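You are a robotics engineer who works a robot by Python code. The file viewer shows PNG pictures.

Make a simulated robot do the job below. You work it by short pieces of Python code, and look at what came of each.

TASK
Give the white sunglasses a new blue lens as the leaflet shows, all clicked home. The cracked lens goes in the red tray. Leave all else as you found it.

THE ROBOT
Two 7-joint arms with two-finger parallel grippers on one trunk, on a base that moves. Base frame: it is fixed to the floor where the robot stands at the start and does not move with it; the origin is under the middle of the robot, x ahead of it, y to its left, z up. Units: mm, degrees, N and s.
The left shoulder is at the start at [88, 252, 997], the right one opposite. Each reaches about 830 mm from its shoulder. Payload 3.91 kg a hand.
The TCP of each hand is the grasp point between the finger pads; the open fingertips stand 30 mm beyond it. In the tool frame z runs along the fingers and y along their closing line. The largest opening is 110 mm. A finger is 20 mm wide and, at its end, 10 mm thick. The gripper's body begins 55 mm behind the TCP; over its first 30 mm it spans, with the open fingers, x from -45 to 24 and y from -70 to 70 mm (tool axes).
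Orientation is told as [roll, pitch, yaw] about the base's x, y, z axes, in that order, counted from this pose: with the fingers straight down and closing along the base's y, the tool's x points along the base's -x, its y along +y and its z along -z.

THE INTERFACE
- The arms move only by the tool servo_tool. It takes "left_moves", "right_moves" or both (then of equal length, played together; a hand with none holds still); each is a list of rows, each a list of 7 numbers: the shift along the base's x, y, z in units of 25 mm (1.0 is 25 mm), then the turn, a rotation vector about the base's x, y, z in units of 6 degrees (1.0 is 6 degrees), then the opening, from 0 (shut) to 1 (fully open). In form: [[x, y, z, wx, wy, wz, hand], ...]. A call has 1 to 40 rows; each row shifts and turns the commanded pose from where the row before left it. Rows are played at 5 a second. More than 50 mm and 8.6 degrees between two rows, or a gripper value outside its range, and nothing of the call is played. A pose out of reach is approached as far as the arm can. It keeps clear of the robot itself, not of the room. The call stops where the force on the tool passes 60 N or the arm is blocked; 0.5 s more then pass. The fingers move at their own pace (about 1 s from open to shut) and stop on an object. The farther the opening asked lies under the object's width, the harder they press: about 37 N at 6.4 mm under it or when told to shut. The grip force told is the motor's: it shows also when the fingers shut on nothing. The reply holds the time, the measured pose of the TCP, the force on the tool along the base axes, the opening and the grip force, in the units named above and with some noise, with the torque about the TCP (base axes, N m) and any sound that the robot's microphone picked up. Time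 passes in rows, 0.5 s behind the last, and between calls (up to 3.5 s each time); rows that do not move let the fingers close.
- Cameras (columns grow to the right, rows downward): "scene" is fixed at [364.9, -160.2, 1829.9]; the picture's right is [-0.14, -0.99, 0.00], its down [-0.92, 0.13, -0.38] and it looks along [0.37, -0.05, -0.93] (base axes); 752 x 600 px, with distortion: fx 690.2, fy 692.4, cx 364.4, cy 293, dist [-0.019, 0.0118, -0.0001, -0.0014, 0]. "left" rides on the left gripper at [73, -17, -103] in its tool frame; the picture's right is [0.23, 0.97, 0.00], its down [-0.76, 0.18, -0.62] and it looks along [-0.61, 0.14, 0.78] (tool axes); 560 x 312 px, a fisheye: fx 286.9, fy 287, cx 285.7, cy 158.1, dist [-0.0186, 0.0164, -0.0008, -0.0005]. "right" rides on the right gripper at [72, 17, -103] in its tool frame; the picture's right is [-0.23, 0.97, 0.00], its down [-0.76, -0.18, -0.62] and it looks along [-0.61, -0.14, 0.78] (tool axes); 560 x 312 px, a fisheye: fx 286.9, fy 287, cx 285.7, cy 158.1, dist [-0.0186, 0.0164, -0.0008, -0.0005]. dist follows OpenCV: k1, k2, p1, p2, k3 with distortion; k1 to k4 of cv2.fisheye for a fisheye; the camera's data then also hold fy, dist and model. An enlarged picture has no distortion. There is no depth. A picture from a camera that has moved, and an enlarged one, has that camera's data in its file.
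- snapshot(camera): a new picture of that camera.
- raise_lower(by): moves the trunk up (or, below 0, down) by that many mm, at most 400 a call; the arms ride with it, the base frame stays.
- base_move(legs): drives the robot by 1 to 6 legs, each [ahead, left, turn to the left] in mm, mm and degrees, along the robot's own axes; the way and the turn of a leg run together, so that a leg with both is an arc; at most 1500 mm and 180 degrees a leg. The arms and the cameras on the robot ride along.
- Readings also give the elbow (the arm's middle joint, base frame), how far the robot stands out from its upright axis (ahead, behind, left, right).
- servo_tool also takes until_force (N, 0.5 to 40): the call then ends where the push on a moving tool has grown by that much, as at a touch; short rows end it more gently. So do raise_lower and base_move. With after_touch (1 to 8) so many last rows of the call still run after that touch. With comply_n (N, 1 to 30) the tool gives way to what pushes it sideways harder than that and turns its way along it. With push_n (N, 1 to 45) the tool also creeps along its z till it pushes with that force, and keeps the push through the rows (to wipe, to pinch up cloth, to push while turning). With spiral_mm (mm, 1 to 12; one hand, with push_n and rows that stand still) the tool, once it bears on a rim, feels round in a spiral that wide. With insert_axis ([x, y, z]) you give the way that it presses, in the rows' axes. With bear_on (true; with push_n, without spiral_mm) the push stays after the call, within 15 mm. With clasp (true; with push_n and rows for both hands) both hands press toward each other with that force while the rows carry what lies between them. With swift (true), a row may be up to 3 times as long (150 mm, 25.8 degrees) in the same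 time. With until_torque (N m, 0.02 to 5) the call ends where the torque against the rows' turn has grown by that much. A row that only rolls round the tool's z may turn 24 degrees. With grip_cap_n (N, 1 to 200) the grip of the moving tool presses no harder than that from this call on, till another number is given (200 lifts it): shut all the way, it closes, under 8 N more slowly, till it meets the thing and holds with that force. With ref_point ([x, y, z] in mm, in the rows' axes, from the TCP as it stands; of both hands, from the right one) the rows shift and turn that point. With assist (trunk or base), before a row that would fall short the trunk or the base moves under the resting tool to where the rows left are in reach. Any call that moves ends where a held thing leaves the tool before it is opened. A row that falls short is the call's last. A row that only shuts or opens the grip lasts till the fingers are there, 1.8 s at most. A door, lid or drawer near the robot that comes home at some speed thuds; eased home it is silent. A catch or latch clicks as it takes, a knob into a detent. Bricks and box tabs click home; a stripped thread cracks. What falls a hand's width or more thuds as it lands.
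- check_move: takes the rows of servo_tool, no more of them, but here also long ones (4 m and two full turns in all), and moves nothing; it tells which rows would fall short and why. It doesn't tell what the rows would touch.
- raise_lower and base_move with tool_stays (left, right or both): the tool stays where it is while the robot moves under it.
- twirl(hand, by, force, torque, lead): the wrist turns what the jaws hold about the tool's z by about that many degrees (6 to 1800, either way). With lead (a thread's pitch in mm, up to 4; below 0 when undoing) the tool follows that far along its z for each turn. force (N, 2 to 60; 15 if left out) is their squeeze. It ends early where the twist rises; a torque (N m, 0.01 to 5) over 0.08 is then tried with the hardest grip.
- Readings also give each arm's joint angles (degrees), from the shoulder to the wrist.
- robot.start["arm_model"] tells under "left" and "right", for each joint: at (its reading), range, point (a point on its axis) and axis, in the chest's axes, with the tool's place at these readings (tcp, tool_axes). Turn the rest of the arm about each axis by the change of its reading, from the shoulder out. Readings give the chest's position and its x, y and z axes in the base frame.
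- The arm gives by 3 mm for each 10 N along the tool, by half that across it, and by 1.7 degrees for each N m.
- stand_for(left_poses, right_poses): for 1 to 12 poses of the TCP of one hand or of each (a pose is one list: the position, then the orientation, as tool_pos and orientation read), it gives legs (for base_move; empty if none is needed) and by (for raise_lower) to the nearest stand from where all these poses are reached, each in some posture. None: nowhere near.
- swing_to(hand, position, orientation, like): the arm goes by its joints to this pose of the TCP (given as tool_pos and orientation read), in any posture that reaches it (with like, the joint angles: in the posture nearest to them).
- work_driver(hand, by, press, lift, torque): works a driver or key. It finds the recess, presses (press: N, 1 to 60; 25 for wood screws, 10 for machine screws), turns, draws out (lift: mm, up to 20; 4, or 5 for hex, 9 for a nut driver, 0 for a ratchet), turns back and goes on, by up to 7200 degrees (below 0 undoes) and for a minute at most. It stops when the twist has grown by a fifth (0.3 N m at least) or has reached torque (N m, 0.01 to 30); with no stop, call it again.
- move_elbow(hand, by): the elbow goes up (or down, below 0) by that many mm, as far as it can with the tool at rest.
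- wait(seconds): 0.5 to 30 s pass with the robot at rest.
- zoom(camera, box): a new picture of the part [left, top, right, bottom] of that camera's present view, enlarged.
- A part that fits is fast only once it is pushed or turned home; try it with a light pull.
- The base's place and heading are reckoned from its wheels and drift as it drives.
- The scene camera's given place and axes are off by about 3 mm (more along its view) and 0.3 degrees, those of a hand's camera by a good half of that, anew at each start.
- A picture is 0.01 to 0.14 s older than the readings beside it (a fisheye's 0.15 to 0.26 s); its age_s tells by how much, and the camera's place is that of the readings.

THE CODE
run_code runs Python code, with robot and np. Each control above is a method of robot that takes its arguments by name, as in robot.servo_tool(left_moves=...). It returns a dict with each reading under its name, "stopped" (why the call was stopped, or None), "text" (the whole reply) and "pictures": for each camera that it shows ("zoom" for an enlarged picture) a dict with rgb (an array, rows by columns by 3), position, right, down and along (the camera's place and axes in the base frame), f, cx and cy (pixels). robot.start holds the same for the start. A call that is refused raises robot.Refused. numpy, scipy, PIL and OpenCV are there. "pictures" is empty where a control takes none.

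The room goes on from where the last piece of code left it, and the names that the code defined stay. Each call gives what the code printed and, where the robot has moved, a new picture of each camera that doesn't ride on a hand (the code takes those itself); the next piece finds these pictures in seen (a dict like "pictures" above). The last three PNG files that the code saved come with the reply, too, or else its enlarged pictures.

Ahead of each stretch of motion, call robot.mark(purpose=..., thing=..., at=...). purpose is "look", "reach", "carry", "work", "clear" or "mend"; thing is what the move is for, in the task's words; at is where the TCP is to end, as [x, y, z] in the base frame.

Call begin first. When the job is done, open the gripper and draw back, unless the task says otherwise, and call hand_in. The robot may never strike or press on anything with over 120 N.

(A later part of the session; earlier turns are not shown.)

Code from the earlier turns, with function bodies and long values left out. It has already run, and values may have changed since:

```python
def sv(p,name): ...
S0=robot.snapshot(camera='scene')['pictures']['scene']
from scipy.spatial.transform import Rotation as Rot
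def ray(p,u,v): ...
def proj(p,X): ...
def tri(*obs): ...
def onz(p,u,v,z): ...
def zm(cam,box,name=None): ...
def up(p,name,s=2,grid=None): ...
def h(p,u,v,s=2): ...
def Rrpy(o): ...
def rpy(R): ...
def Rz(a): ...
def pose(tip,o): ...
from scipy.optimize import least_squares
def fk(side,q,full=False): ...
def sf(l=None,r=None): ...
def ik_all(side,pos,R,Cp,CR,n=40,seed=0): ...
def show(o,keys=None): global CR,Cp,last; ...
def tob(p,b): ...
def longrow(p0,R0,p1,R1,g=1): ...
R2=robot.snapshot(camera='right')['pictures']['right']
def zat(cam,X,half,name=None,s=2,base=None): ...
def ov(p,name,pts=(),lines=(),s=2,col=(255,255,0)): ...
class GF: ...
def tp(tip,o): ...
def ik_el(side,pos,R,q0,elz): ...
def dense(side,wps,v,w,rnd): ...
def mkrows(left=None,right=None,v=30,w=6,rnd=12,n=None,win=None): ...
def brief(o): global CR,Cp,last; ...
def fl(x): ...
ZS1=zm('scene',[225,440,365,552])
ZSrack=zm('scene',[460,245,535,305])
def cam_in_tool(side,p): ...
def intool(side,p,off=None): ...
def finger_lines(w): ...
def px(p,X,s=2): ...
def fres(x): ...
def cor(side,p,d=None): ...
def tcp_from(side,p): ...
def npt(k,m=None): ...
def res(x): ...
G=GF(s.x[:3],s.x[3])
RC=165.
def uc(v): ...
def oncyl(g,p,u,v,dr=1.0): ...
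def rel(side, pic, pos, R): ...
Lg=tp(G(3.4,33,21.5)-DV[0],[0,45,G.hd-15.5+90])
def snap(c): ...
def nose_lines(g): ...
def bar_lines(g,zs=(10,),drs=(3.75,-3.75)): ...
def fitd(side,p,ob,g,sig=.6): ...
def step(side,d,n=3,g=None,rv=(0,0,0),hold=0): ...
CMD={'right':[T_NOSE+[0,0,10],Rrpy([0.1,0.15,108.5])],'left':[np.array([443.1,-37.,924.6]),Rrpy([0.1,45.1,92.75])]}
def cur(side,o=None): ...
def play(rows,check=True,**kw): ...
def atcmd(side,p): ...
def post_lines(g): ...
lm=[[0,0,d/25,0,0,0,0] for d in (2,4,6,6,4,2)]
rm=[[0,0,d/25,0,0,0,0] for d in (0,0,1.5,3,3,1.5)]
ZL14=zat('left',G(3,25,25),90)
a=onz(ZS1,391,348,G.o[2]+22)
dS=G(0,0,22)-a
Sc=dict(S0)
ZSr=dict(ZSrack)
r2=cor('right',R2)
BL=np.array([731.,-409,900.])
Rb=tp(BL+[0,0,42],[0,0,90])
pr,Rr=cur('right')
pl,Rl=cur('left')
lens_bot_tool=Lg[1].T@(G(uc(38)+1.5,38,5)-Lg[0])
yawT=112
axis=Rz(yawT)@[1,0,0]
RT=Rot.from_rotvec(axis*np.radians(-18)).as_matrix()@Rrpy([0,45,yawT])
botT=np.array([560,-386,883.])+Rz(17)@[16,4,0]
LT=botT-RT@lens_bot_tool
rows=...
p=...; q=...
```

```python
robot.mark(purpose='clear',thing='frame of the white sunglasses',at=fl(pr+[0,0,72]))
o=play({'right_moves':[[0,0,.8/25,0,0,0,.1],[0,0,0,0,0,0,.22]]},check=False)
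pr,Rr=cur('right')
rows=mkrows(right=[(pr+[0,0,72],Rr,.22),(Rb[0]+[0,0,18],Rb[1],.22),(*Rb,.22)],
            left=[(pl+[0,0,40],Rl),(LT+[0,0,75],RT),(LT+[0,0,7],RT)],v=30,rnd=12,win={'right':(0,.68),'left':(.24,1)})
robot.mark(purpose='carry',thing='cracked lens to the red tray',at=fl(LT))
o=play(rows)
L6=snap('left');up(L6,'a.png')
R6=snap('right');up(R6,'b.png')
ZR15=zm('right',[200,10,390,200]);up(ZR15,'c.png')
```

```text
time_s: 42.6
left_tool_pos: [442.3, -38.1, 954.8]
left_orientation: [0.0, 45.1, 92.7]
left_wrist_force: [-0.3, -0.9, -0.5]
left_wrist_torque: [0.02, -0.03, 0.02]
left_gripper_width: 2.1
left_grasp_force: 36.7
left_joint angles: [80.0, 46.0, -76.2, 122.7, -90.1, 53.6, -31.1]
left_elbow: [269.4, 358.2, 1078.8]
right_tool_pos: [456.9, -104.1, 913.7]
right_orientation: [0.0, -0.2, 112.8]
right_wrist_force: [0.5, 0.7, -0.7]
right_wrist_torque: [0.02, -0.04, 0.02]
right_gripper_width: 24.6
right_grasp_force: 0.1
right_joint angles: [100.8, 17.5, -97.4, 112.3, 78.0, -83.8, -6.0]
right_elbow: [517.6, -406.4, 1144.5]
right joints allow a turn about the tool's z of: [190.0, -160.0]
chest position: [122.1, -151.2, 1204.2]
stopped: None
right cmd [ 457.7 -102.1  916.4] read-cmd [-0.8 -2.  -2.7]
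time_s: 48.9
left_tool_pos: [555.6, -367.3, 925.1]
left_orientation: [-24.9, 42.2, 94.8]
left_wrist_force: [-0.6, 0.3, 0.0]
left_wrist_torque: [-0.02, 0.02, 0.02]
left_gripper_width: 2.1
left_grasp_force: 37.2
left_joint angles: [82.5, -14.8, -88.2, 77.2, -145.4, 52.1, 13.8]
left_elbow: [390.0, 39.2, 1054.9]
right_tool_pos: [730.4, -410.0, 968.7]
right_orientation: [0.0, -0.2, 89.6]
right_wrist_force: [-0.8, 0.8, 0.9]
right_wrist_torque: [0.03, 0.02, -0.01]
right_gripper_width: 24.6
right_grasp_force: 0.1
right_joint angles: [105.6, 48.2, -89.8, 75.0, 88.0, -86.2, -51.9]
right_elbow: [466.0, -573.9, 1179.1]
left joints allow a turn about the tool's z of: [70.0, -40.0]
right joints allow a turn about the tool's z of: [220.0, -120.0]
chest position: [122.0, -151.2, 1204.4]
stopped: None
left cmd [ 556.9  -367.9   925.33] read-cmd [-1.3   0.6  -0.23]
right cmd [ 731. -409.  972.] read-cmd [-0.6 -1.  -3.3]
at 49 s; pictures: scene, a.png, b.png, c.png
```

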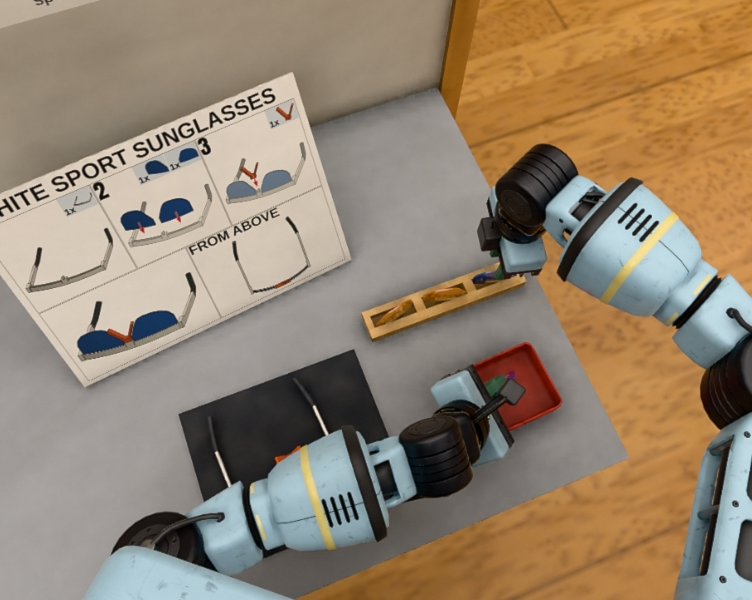

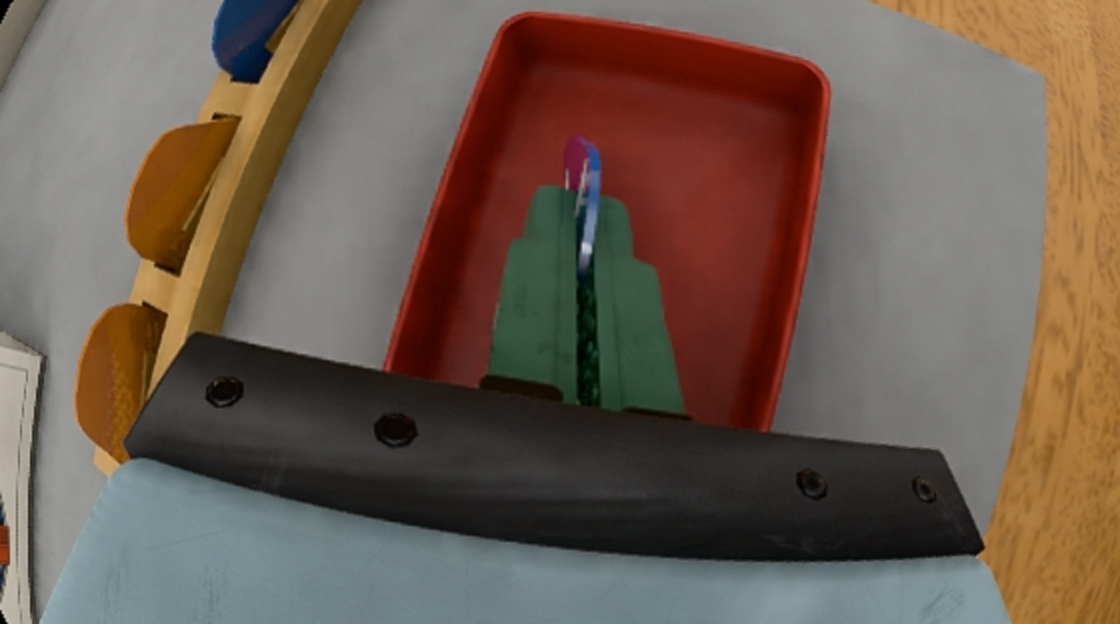

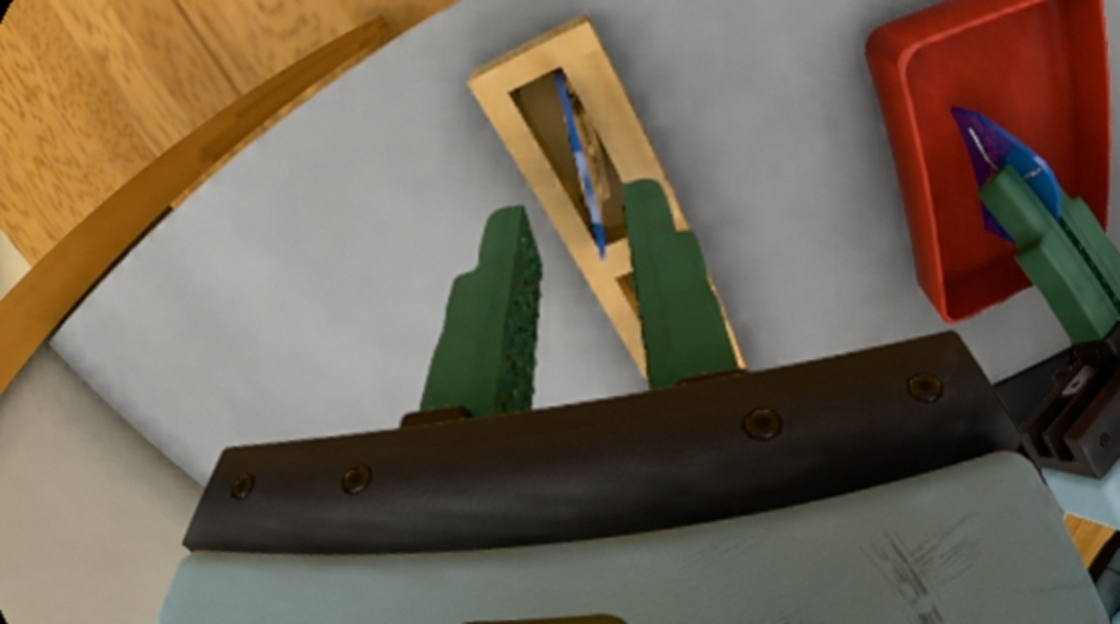

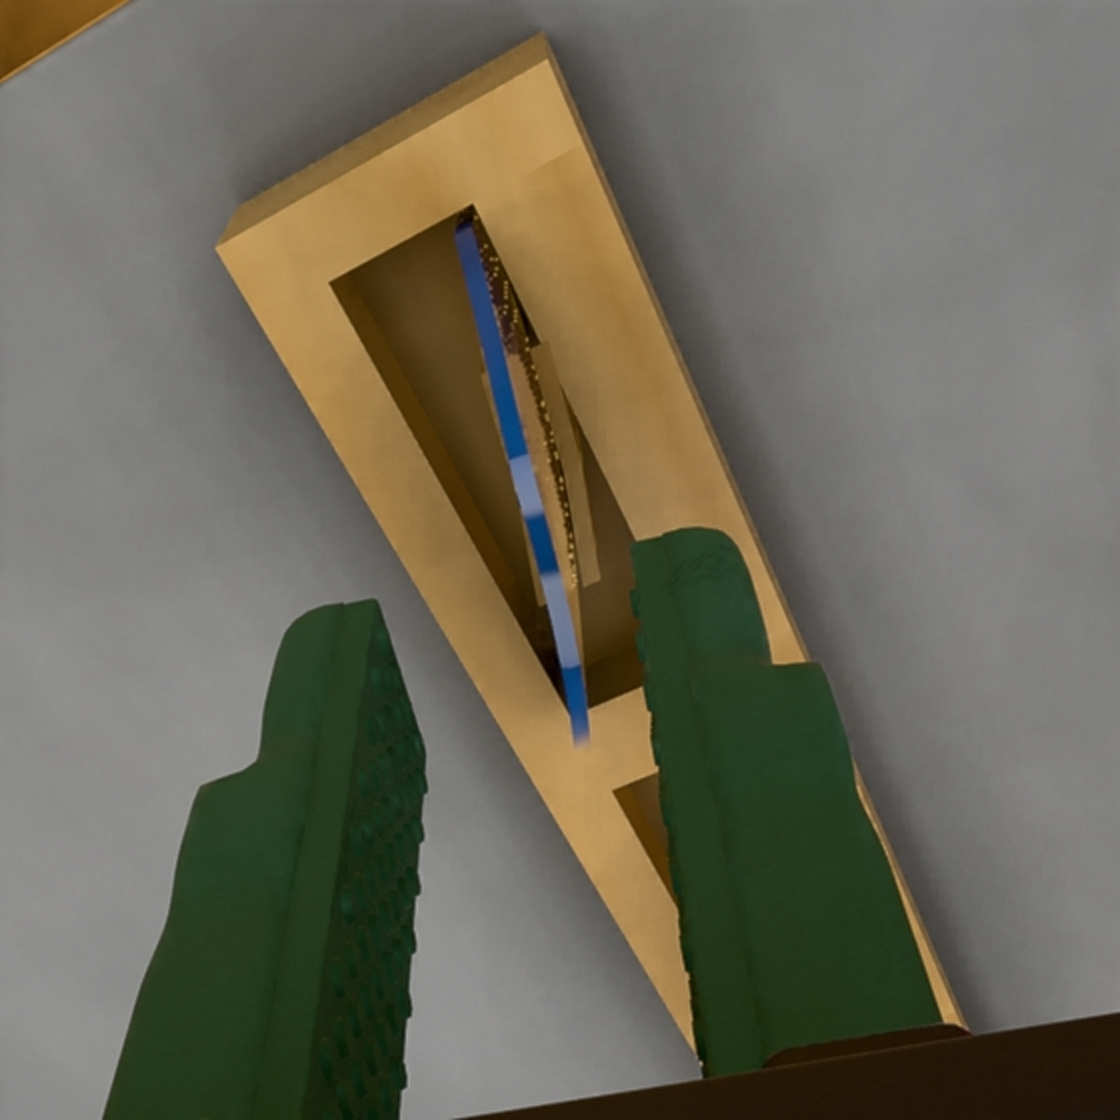

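```python
print(tcp_from('right',ZR15),tcp_from('left',L6)[0])
CMD['right'][0]=np.array([730.4,-409.9,969.]);CMD['right'][1]=Rrpy([0,-0.15,89.65])
ZL15=zm('left',[95,0,185,50]);up(ZL15,'a.png')
ZR16=zm('right',[465,40,545,130]);up(ZR16,'b.png')
ZS2=zm('scene',[460,245,535,305],'c.png')
```

```text
(array([ 730.96, -409.78,  968.61]), array([[-0.01, -1.  ,  0.  ],
       [-1.  ,  0.01,  0.  ],
       [-0.  , -0.  , -1.  ]])) [ 555.82 -366.79  924.71]
at 49 s; pictures: a.png, b.png, c.png
```

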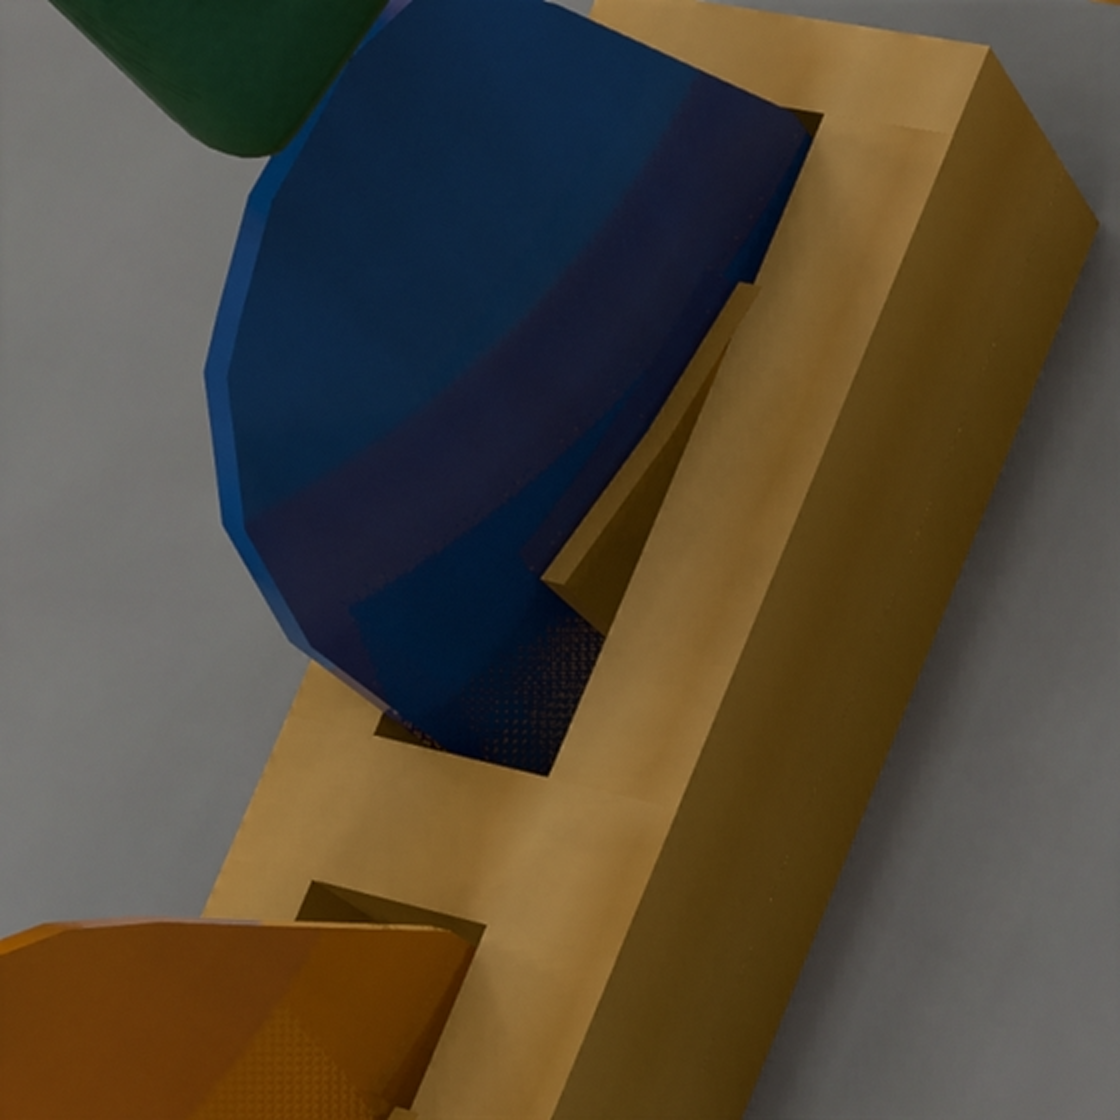

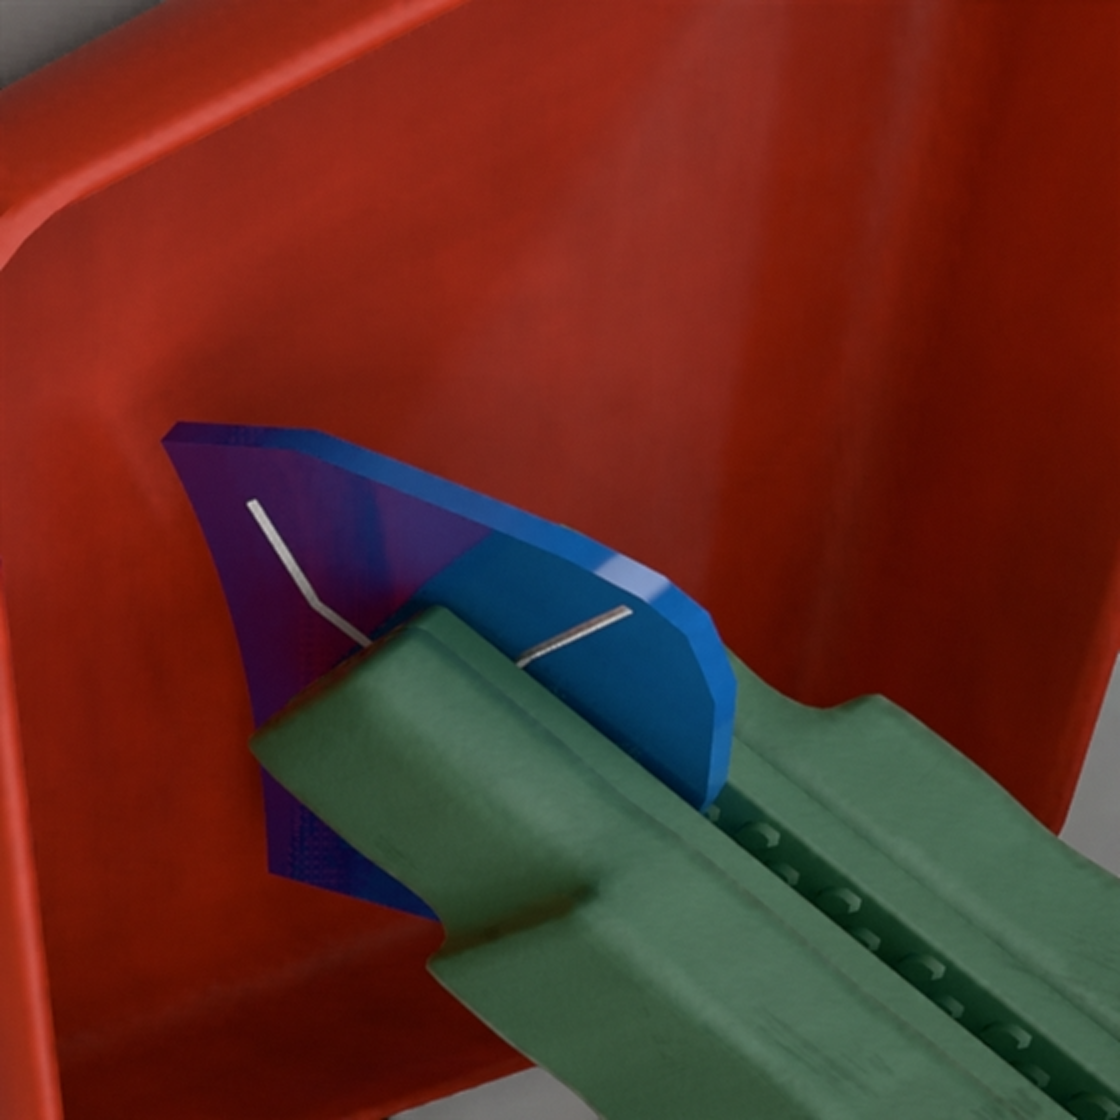

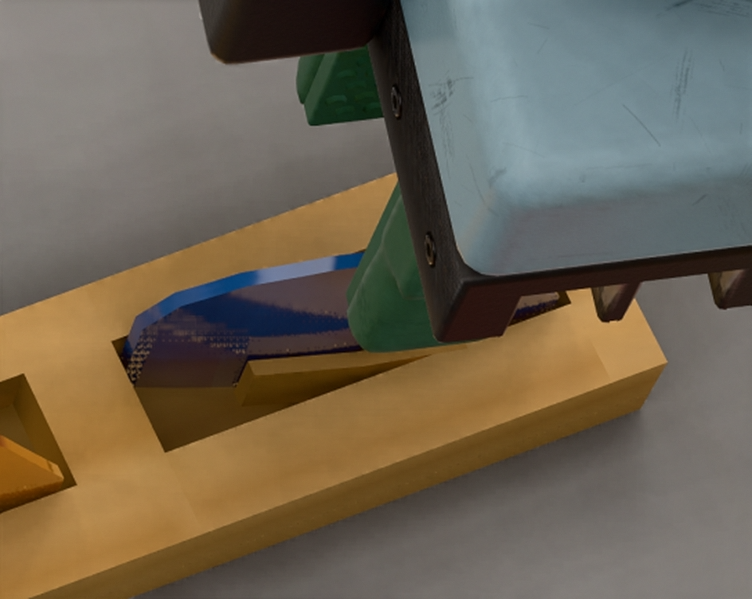

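```python
cr=atcmd('right',ZR15)
prs=[((474,203),(824,114),(571,303)),((549,58),(990,45),(667,362)),((544,31),(1099,222),(640,409)),((600,580),(562,587),(254,377)),((612,791),(312,880),(24,374))]
def rr(x):
    cl=cor('left',ZL15,x[:3]);cs=dict(ZSr);cs['position']=ZSr['position']+x[3:6];r=[]
    for i,(a,b,c) in enumerate(prs):
        X=x[6+3*i:9+3*i];r+=list((px(cr,X)[0]-a)/1.5)+list((px(cl,X)[0]-b)/2)+list((proj(cs,X)[0]-c)/1)
    return np.r_[r,x[:3]/1,x[3:6]/4]
s=least_squares(rr,np.r_[np.zeros(6),np.tile([730,-420,895.],5)]);print(s.x[:6],s.x[6:].reshape(5,3),np.sqrt(np.mean(s.fun**2)))
cl15=cor('left',ZL15,s.x[:3]);cs15=dict(ZSr);cs15['position']=ZSr['position']+s.x[3:6]
ztop=s.x[8]
print([onz(*h(cr,*uv),ztop) for uv in [(329,283),(217,248)]],[onz(*h(cl15,*uv),ztop) for uv in [(549,776),(373,735)]])
# cracked lens outline: camera expressed in the glasses frame via the left tool
class XF:
    def __init__(s,o,R): s.o=np.array(o,float);s.R=R
    def w(s,A): return s.o+np.array(A,float)@s.R.T
    def inv(s,X): return (np.array(X)-s.o)@s.R
    def __call__(s,*a): return s.w(a)
def cam_in(f,p):
    q=dict(p);q['position']=f.inv(p['position'])
    R=f.R if hasattr(f,'R') else Rz(f.hd)
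    for k in ('right','down','along'): q[k]=np.array(p[k])@R
    return q
tl,Rl_=tcp_from('left',L6);tl=tl+s.x[:3]
Rrel=Lg[1].T@Rz(G.hd);orel=Lg[1].T@(G.o-np.array([443.16,-36.55,924.38]))
FC=XF(tl+Rl_@orel,Rl_@Rrel);c16=cam_in(FC,atcmd('right',ZR16));I=GF([0,0,0],0)
for uv in [(162,440),(298,453),(450,510),(598,574),(648,602),(688,637),(714,700),(270,872),(437,919),(251,502),(631,609)]: print(uv,oncyl(I,*h(c16,*uv),dr=-1))
```

```text
[ 0.08 -1.02 -0.46 -3.49 -1.25  1.66] [[ 727.89 -443.75  897.32]
 [ 716.7  -455.74  897.35]
 [ 716.79 -455.66  879.36]
 [ 722.79 -394.99  897.41]
 [ 727.64 -361.61  897.63]] 0.38634604597495237
[array([ 746.26, -439.23,  897.32]), array([ 757.52, -445.86,  897.32])] [array([ 712.91, -379.8 ,  897.32]), array([ 731.3 , -375.31,  897.32])]
(162, 440) [1.08 5.13 6.73]
(298, 453) [ 1.1   5.66 20.14]
(450, 510) [ 1.44 11.98 31.82]
(598, 574) [ 2.04 18.41 42.28]
(648, 602) [ 2.38 21.2  45.59]
(688, 637) [ 2.9  24.88 48.07]
(714, 700) [ 4.17 32.07 49.43]
(270, 872) [15.25 66.85  7.15]
(437, 919) [15.21 66.78 25.62]
(251, 502) [ 1.56 13.53 13.19]
(631, 609) [ 2.53 22.34 44.22]
at 49 s; pictures: none, as the robot has not moved
```

```python
OUT=np.array([(5.7,6),(6,19),(12.6,30.9),(19.2,41.4),(22.3,44.8),(25.8,46.9),(32.8,48.3),(40,47.8),(48.5,45.7),(57,42.4),(64,35.4),(68,25.4),(68,6),(5.7,6)],float)
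def lens_curve(dr,out=None,n=8):
    out=OUT if out is None else out
    pts=np.vstack([np.linspace(out[i],out[i+1],n*(4 if i==len(out)-2 else 1),endpoint=False) for i in range(len(out)-1)]+[out[-1:]])
    a=np.arcsin(pts[:,0]/RC);return np.stack([RC-(RC+dr)*np.cos(a),(RC+dr)*np.sin(a),pts[:,1]],1)
def dcurve(uvs,C):
    r=[]
    A=C[:-1];B=C[1:];D=B-A;LL=(D**2).sum(1)+1e-9
    for q in np.array(uvs,float):
        t=np.clip(((q-A)*D).sum(1)/LL,0,1);E=q-(A+t[:,None]*D);d=np.hypot(*E.T);i=d.argmin()
        r.append(d[i]*np.sign(D[i,0]*E[i,1]-D[i,1]*E[i,0]))
    return np.array(r)
PIV=np.array([uc(37),37,6.])
def lensXF(x):
    R=Rz(x[3]-13)@Rot.from_euler('xy',x[4:6],degrees=True).as_matrix()@Rz(13);return XF(x[:3]-R@PIV,R)
TH=1.0
eL=[(793,113),(700,68),(552,0),(273,196),(228,375),(245,527),(310,655),(395,712)]
eRb=[(456,232),(487,362),(508,457),(524,518),(540,576),(562,670),(575,742)]
eRf=[(472,225),(503,355),(528,453),(544,513),(558,571),(580,667),(590,738)]
eSf=[(560,298),(500,261),(445,254),(350,267),(262,283),(180,306),(146,330),(140,387),(230,387)]
def rl(x):
    f=lensXF(x);F=f.w(lens_curve(TH));B=f.w(lens_curve(-TH))
    return np.r_[dcurve(eL,px(cl15,F))/6,dcurve(eRb,px(cr,B[4:86]))/1.5,dcurve(eRf,px(cr,F[4:86]))/1.5,dcurve(eSf,proj(cs15,F))/3,x[4]/1]
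s=least_squares(rl,[726.5,-410,883,13.3,0,0]);print(s.x,np.round(s.fun,1));FB=lensXF(s.x);XB=s.x
ls=[FB.w(lens_curve(TH)),(FB.w(lens_curve(-TH)),(255,0,255))]
ov(cl15,'a.png',lines=ls);ov(cr,'b.png',lines=ls);ov(cs15,'c.png',lines=ls,s=1)
```

```text
[ 726.2  -410.27  886.58   13.35    0.14    0.53] [ 0.1 -0.5  0.1  1.1 -0.1 -0.2  1.1 -0.5  0.5 -0.6 -0.   0.5  0.5  0.8 -0.6  0.4  0.3 -0.9 -0.6  0.4  0.3 -0.1  0.8 -1.9 -0.4  0.   0.  -0.  -0.6
  0.1  0.2  0.1]
at 49 s; pictures: a.png, b.png, c.png
```

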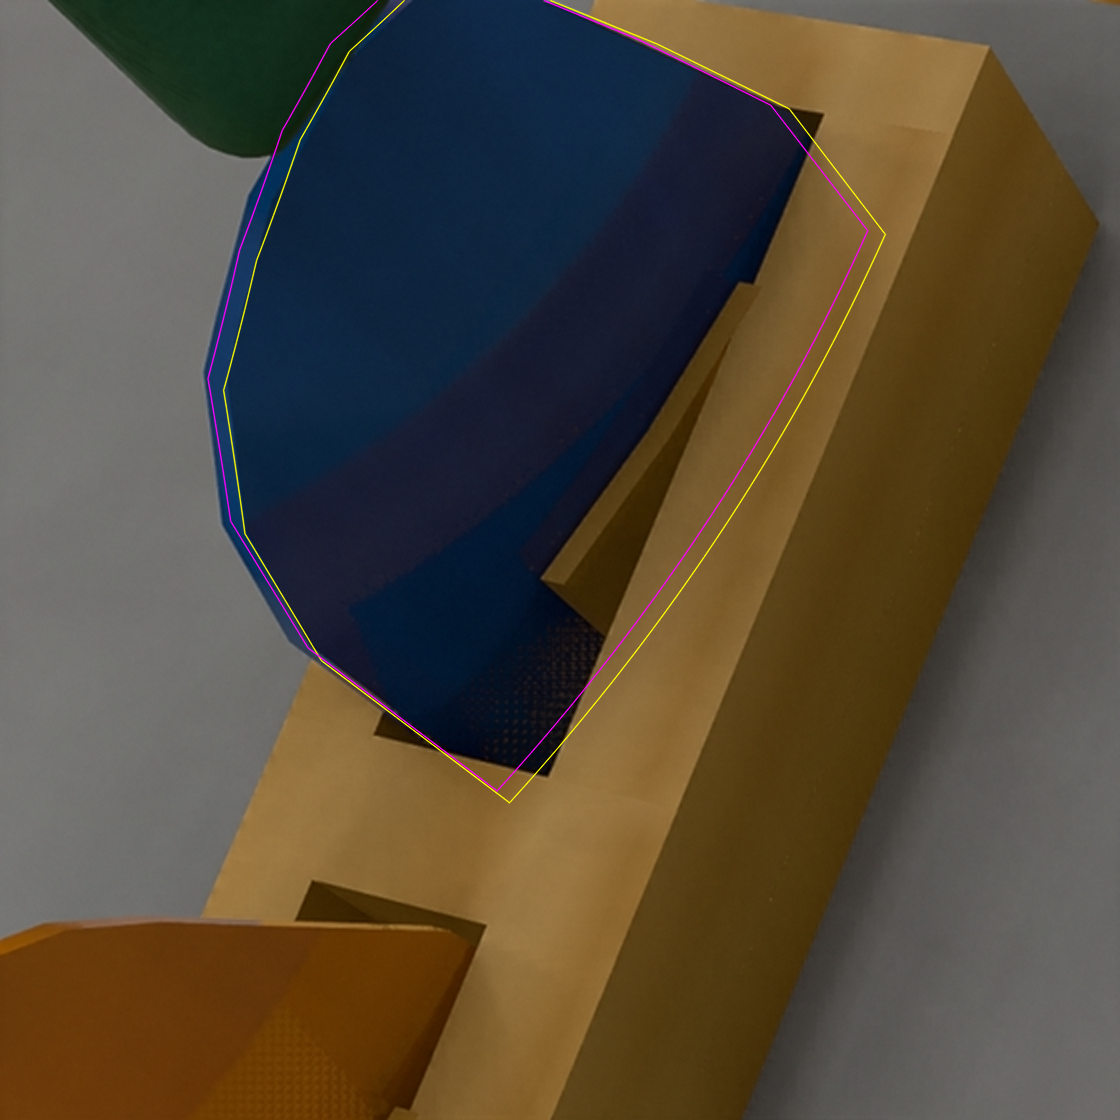

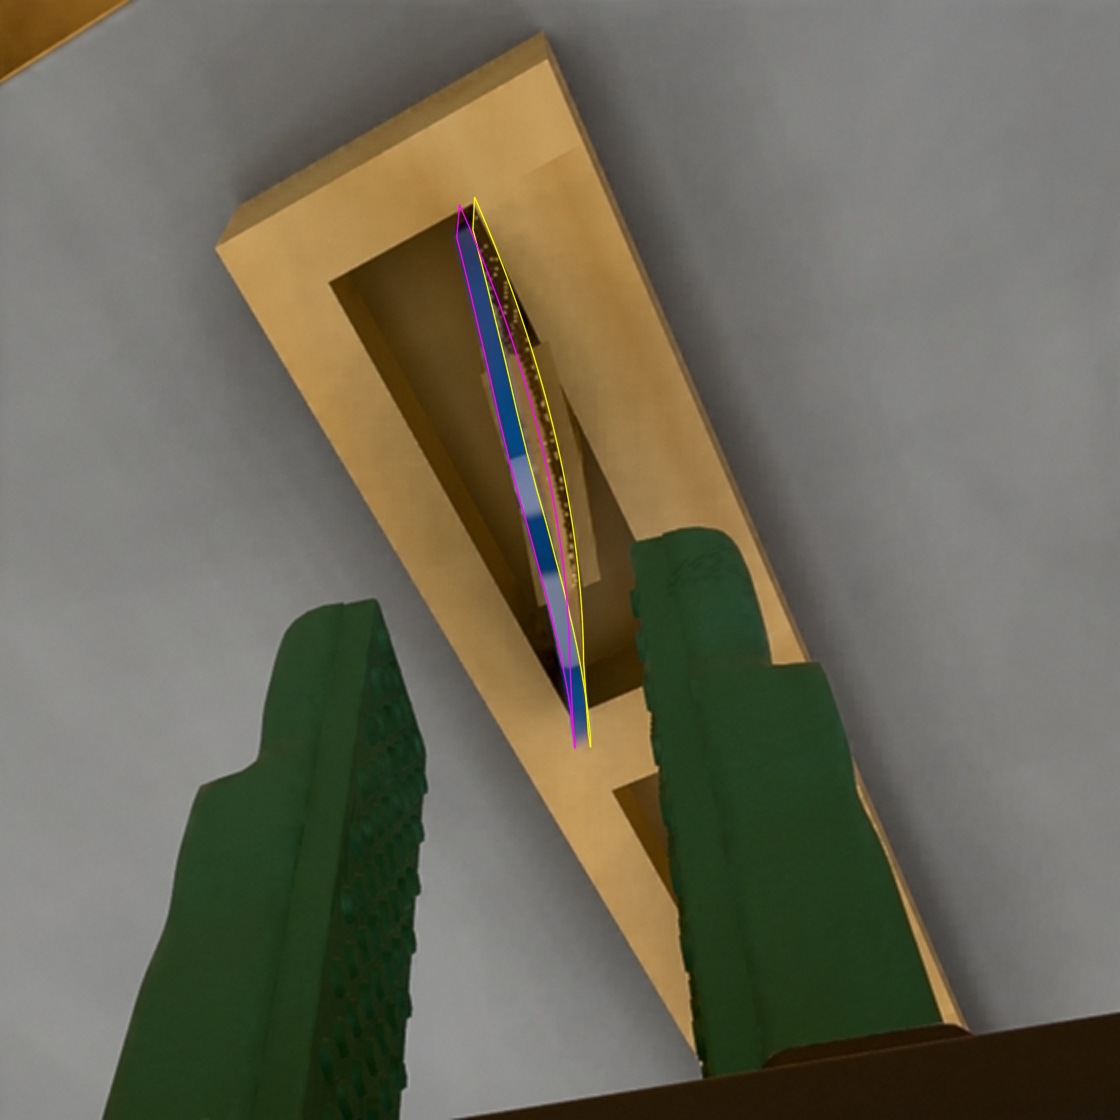

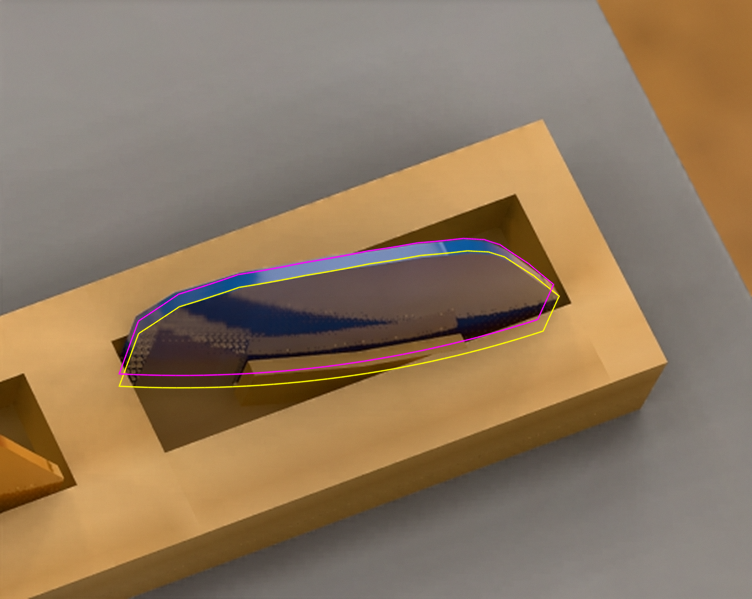

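```python
Rb=tp([726.55,-410.3,902],[0,0,90.4])
pl,Rl=cur('left')
rows=mkrows(right=[(Rb[0]+[0,0,24],Rb[1],.2),(*Rb,.14)],left=[(pl+[0,0,-7],Rl)],v=10,rnd=5)
robot.mark(purpose='reach',thing='new blue lens',at=fl(Rb[0]))
o=play(rows)
ZR17=zm('right',[200,10,390,200]);ov(atcmd('right',ZR17),'b.png',lines=ls)
ZL17=zm('left',[95,0,185,50]);ov(cor('left',ZL17),'a.png',lines=ls)
ZR18=zm('right',[465,40,560,140]);up(ZR18,'c.png',1)
```

```text
time_s: 50.5
left_tool_pos: [557.3, -365.9, 919.5]
left_orientation: [-24.9, 42.2, 94.7]
left_wrist_force: [-0.1, 0.0, 0.9]
left_wrist_torque: [-0.04, 0.01, -0.01]
left_gripper_width: 2.1
left_grasp_force: 37.6
left_joint angles: [81.8, -14.8, -88.6, 76.6, -145.9, 51.4, 13.7]
left_elbow: [388.1, 40.6, 1050.3]
right_tool_pos: [726.8, -411.9, 932.6]
right_orientation: [-0.1, -0.1, 90.6]
right_wrist_force: [0.0, -0.2, -0.2]
right_wrist_torque: [0.05, 0.02, 0.02]
right_gripper_width: 15.4
right_grasp_force: 0.1
right_joint angles: [101.8, 48.3, -90.1, 75.1, 86.4, -82.5, -52.8]
right_elbow: [465.4, -573.9, 1161.9]
left joints allow a turn about the tool's z of: [60.0, -40.0]
right joints allow a turn about the tool's z of: [220.0, -120.0]
chest position: [122.0, -151.2, 1204.5]
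stopped: None
left cmd [ 556.9  -367.9   918.33] read-cmd [0.4  2.   1.17]
right cmd [ 726.55 -410.3   932.  ] read-cmd [ 0.25 -1.6   0.6 ]
at 50 s; pictures: scene, b.png, a.png, c.png
```

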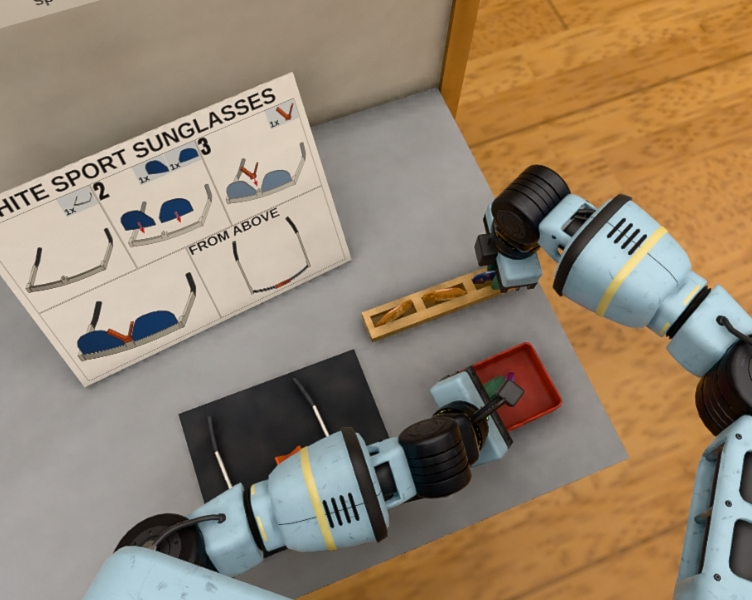

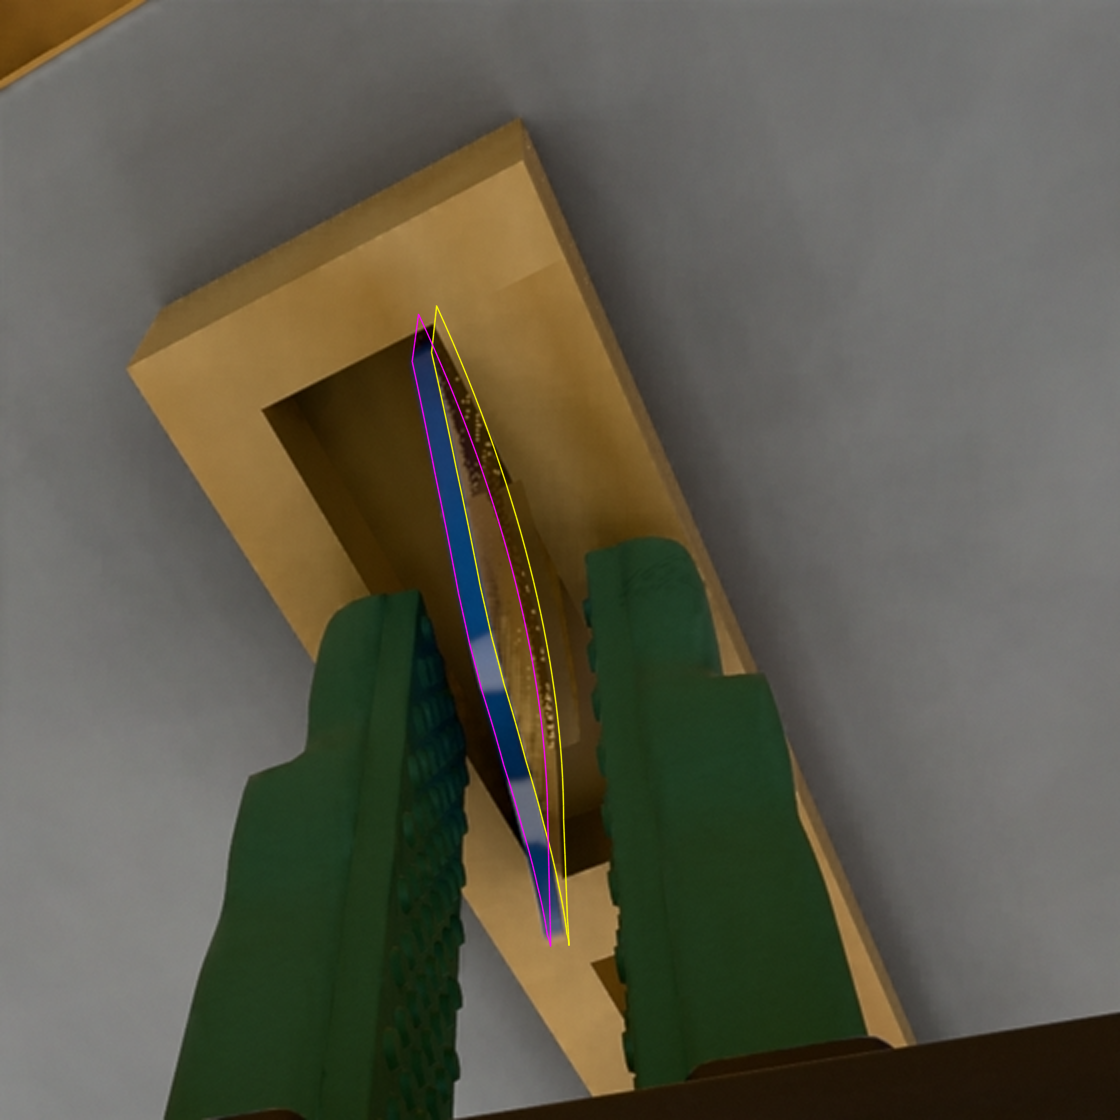

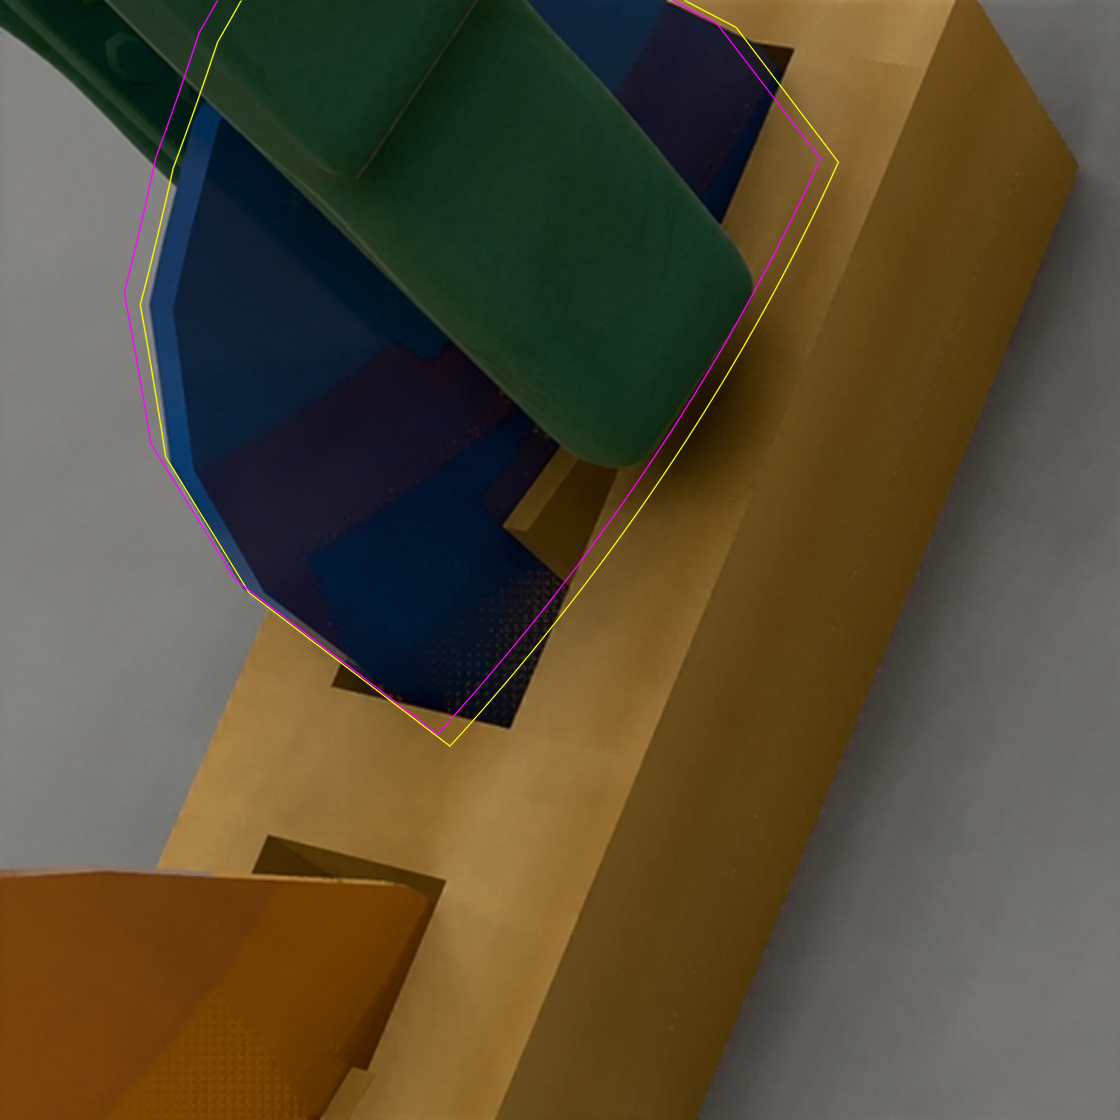

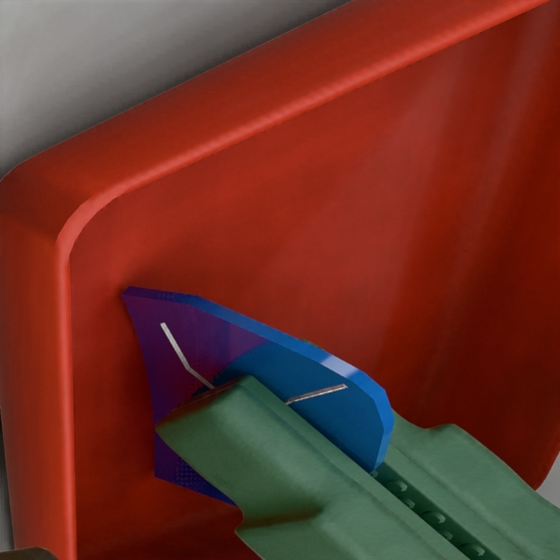

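```python
robot.mark(purpose='reach',thing='new blue lens',at=fl(Rb[0]))
o=play({'left_moves':[[0,0,0,0,0,0,.17]],'right_moves':[[0,0,0,0,0,0,0]]},check=False)
ZR19=zm('right',[200,10,390,200])
pl,Rl=cur('left');pr,Rr=cur('right')
robot.mark(purpose='clear',thing='cracked lens in the red tray',at=fl(pl-62*Rl[:,2]+[0,0,10]))
rows=mkrows(right=[(pr+[0,0,36],Rr,0)],left=[(pl-62*Rl[:,2]+[0,0,10],Rl,.3)],v=9)
o=play(rows)
L7=snap('left');up(L7,'a.png')
ZR20=zm('right',[200,10,390,200]);
FBt=XF(FB.o+[0,0,36],FB.R)
ov(atcmd('right',ZR20),'b.png',lines=[FBt.w(lens_curve(TH)),(FBt.w(lens_curve(-TH)),(255,0,255))])
ZS3=zm('scene',[430,220,580,450],'c.png')
```

```text
time_s: 51.0
left_tool_pos: [557.2, -365.8, 919.3]
left_orientation: [-25.0, 42.3, 94.7]
left_wrist_force: [0.3, 0.8, 1.0]
left_mean force: [0.12, 0.12, 0.55]
left_wrist_torque: [0.01, 0.0, -0.01]
left_gripper_width: 18.9
left_grasp_force: 0.0
left_joint angles: [81.8, -14.8, -88.6, 76.7, -146.0, 51.4, 13.7]
left_elbow: [386.9, 38.8, 1050.4]
right_tool_pos: [726.8, -411.8, 932.4]
right_orientation: [-0.1, -0.1, 90.6]
right_wrist_force: [-0.9, 0.1, -0.8]
right_mean force: [0.11, -0.03, 0.26]
right_wrist_torque: [0.03, 0.02, -0.02]
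right_gripper_width: 1.9
right_grasp_force: 37.0
right_joint angles: [101.8, 48.3, -90.1, 75.1, 86.4, -82.5, -52.8]
right_elbow: [465.4, -573.9, 1161.9]
left joints allow a turn about the tool's z of: [60.0, -40.0]
right joints allow a turn about the tool's z of: [220.0, -120.0]
chest position: [122.0, -151.2, 1204.4]
stopped: None
left cmd [ 556.9  -367.9   918.33] read-cmd [0.3  2.1  0.97]
right cmd [ 726.55 -410.3   932.  ] read-cmd [ 0.25 -1.5   0.4 ]
time_s: 53.3
left_tool_pos: [526.2, -331.9, 970.6]
left_orientation: [-25.1, 42.3, 94.7]
left_wrist_force: [-0.9, -0.9, -0.3]
left_wrist_torque: [-0.02, 0.04, -0.02]
left_gripper_width: 32.0
left_grasp_force: 0.0
left_joint angles: [85.0, -8.0, -85.3, 93.7, -145.2, 61.4, 17.9]
left_elbow: [402.5, 80.3, 1061.1]
right_tool_pos: [727.3, -410.8, 968.9]
right_orientation: [-0.1, -0.1, 90.6]
right_wrist_force: [-0.3, -1.0, -0.2]
right_wrist_torque: [0.02, 0.0, 0.0]
right_gripper_width: 1.8
right_grasp_force: 37.3
right_joint angles: [106.2, 49.0, -90.7, 76.5, 88.4, -85.8, -52.2]
right_elbow: [466.2, -575.3, 1178.1]
left joints allow a turn about the tool's z of: [110.0, -90.0]
right joints allow a turn about the tool's z of: [220.0, -120.0]
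chest position: [122.0, -150.0, 1203.4]
stopped: None
left cmd [ 527.92 -332.33  970.02] read-cmd [-1.72  0.43  0.58]
right cmd [ 726.55 -410.3   968.  ] read-cmd [ 0.75 -0.5   0.9 ]
at 53 s; pictures: scene, a.png, b.png, c.png
```

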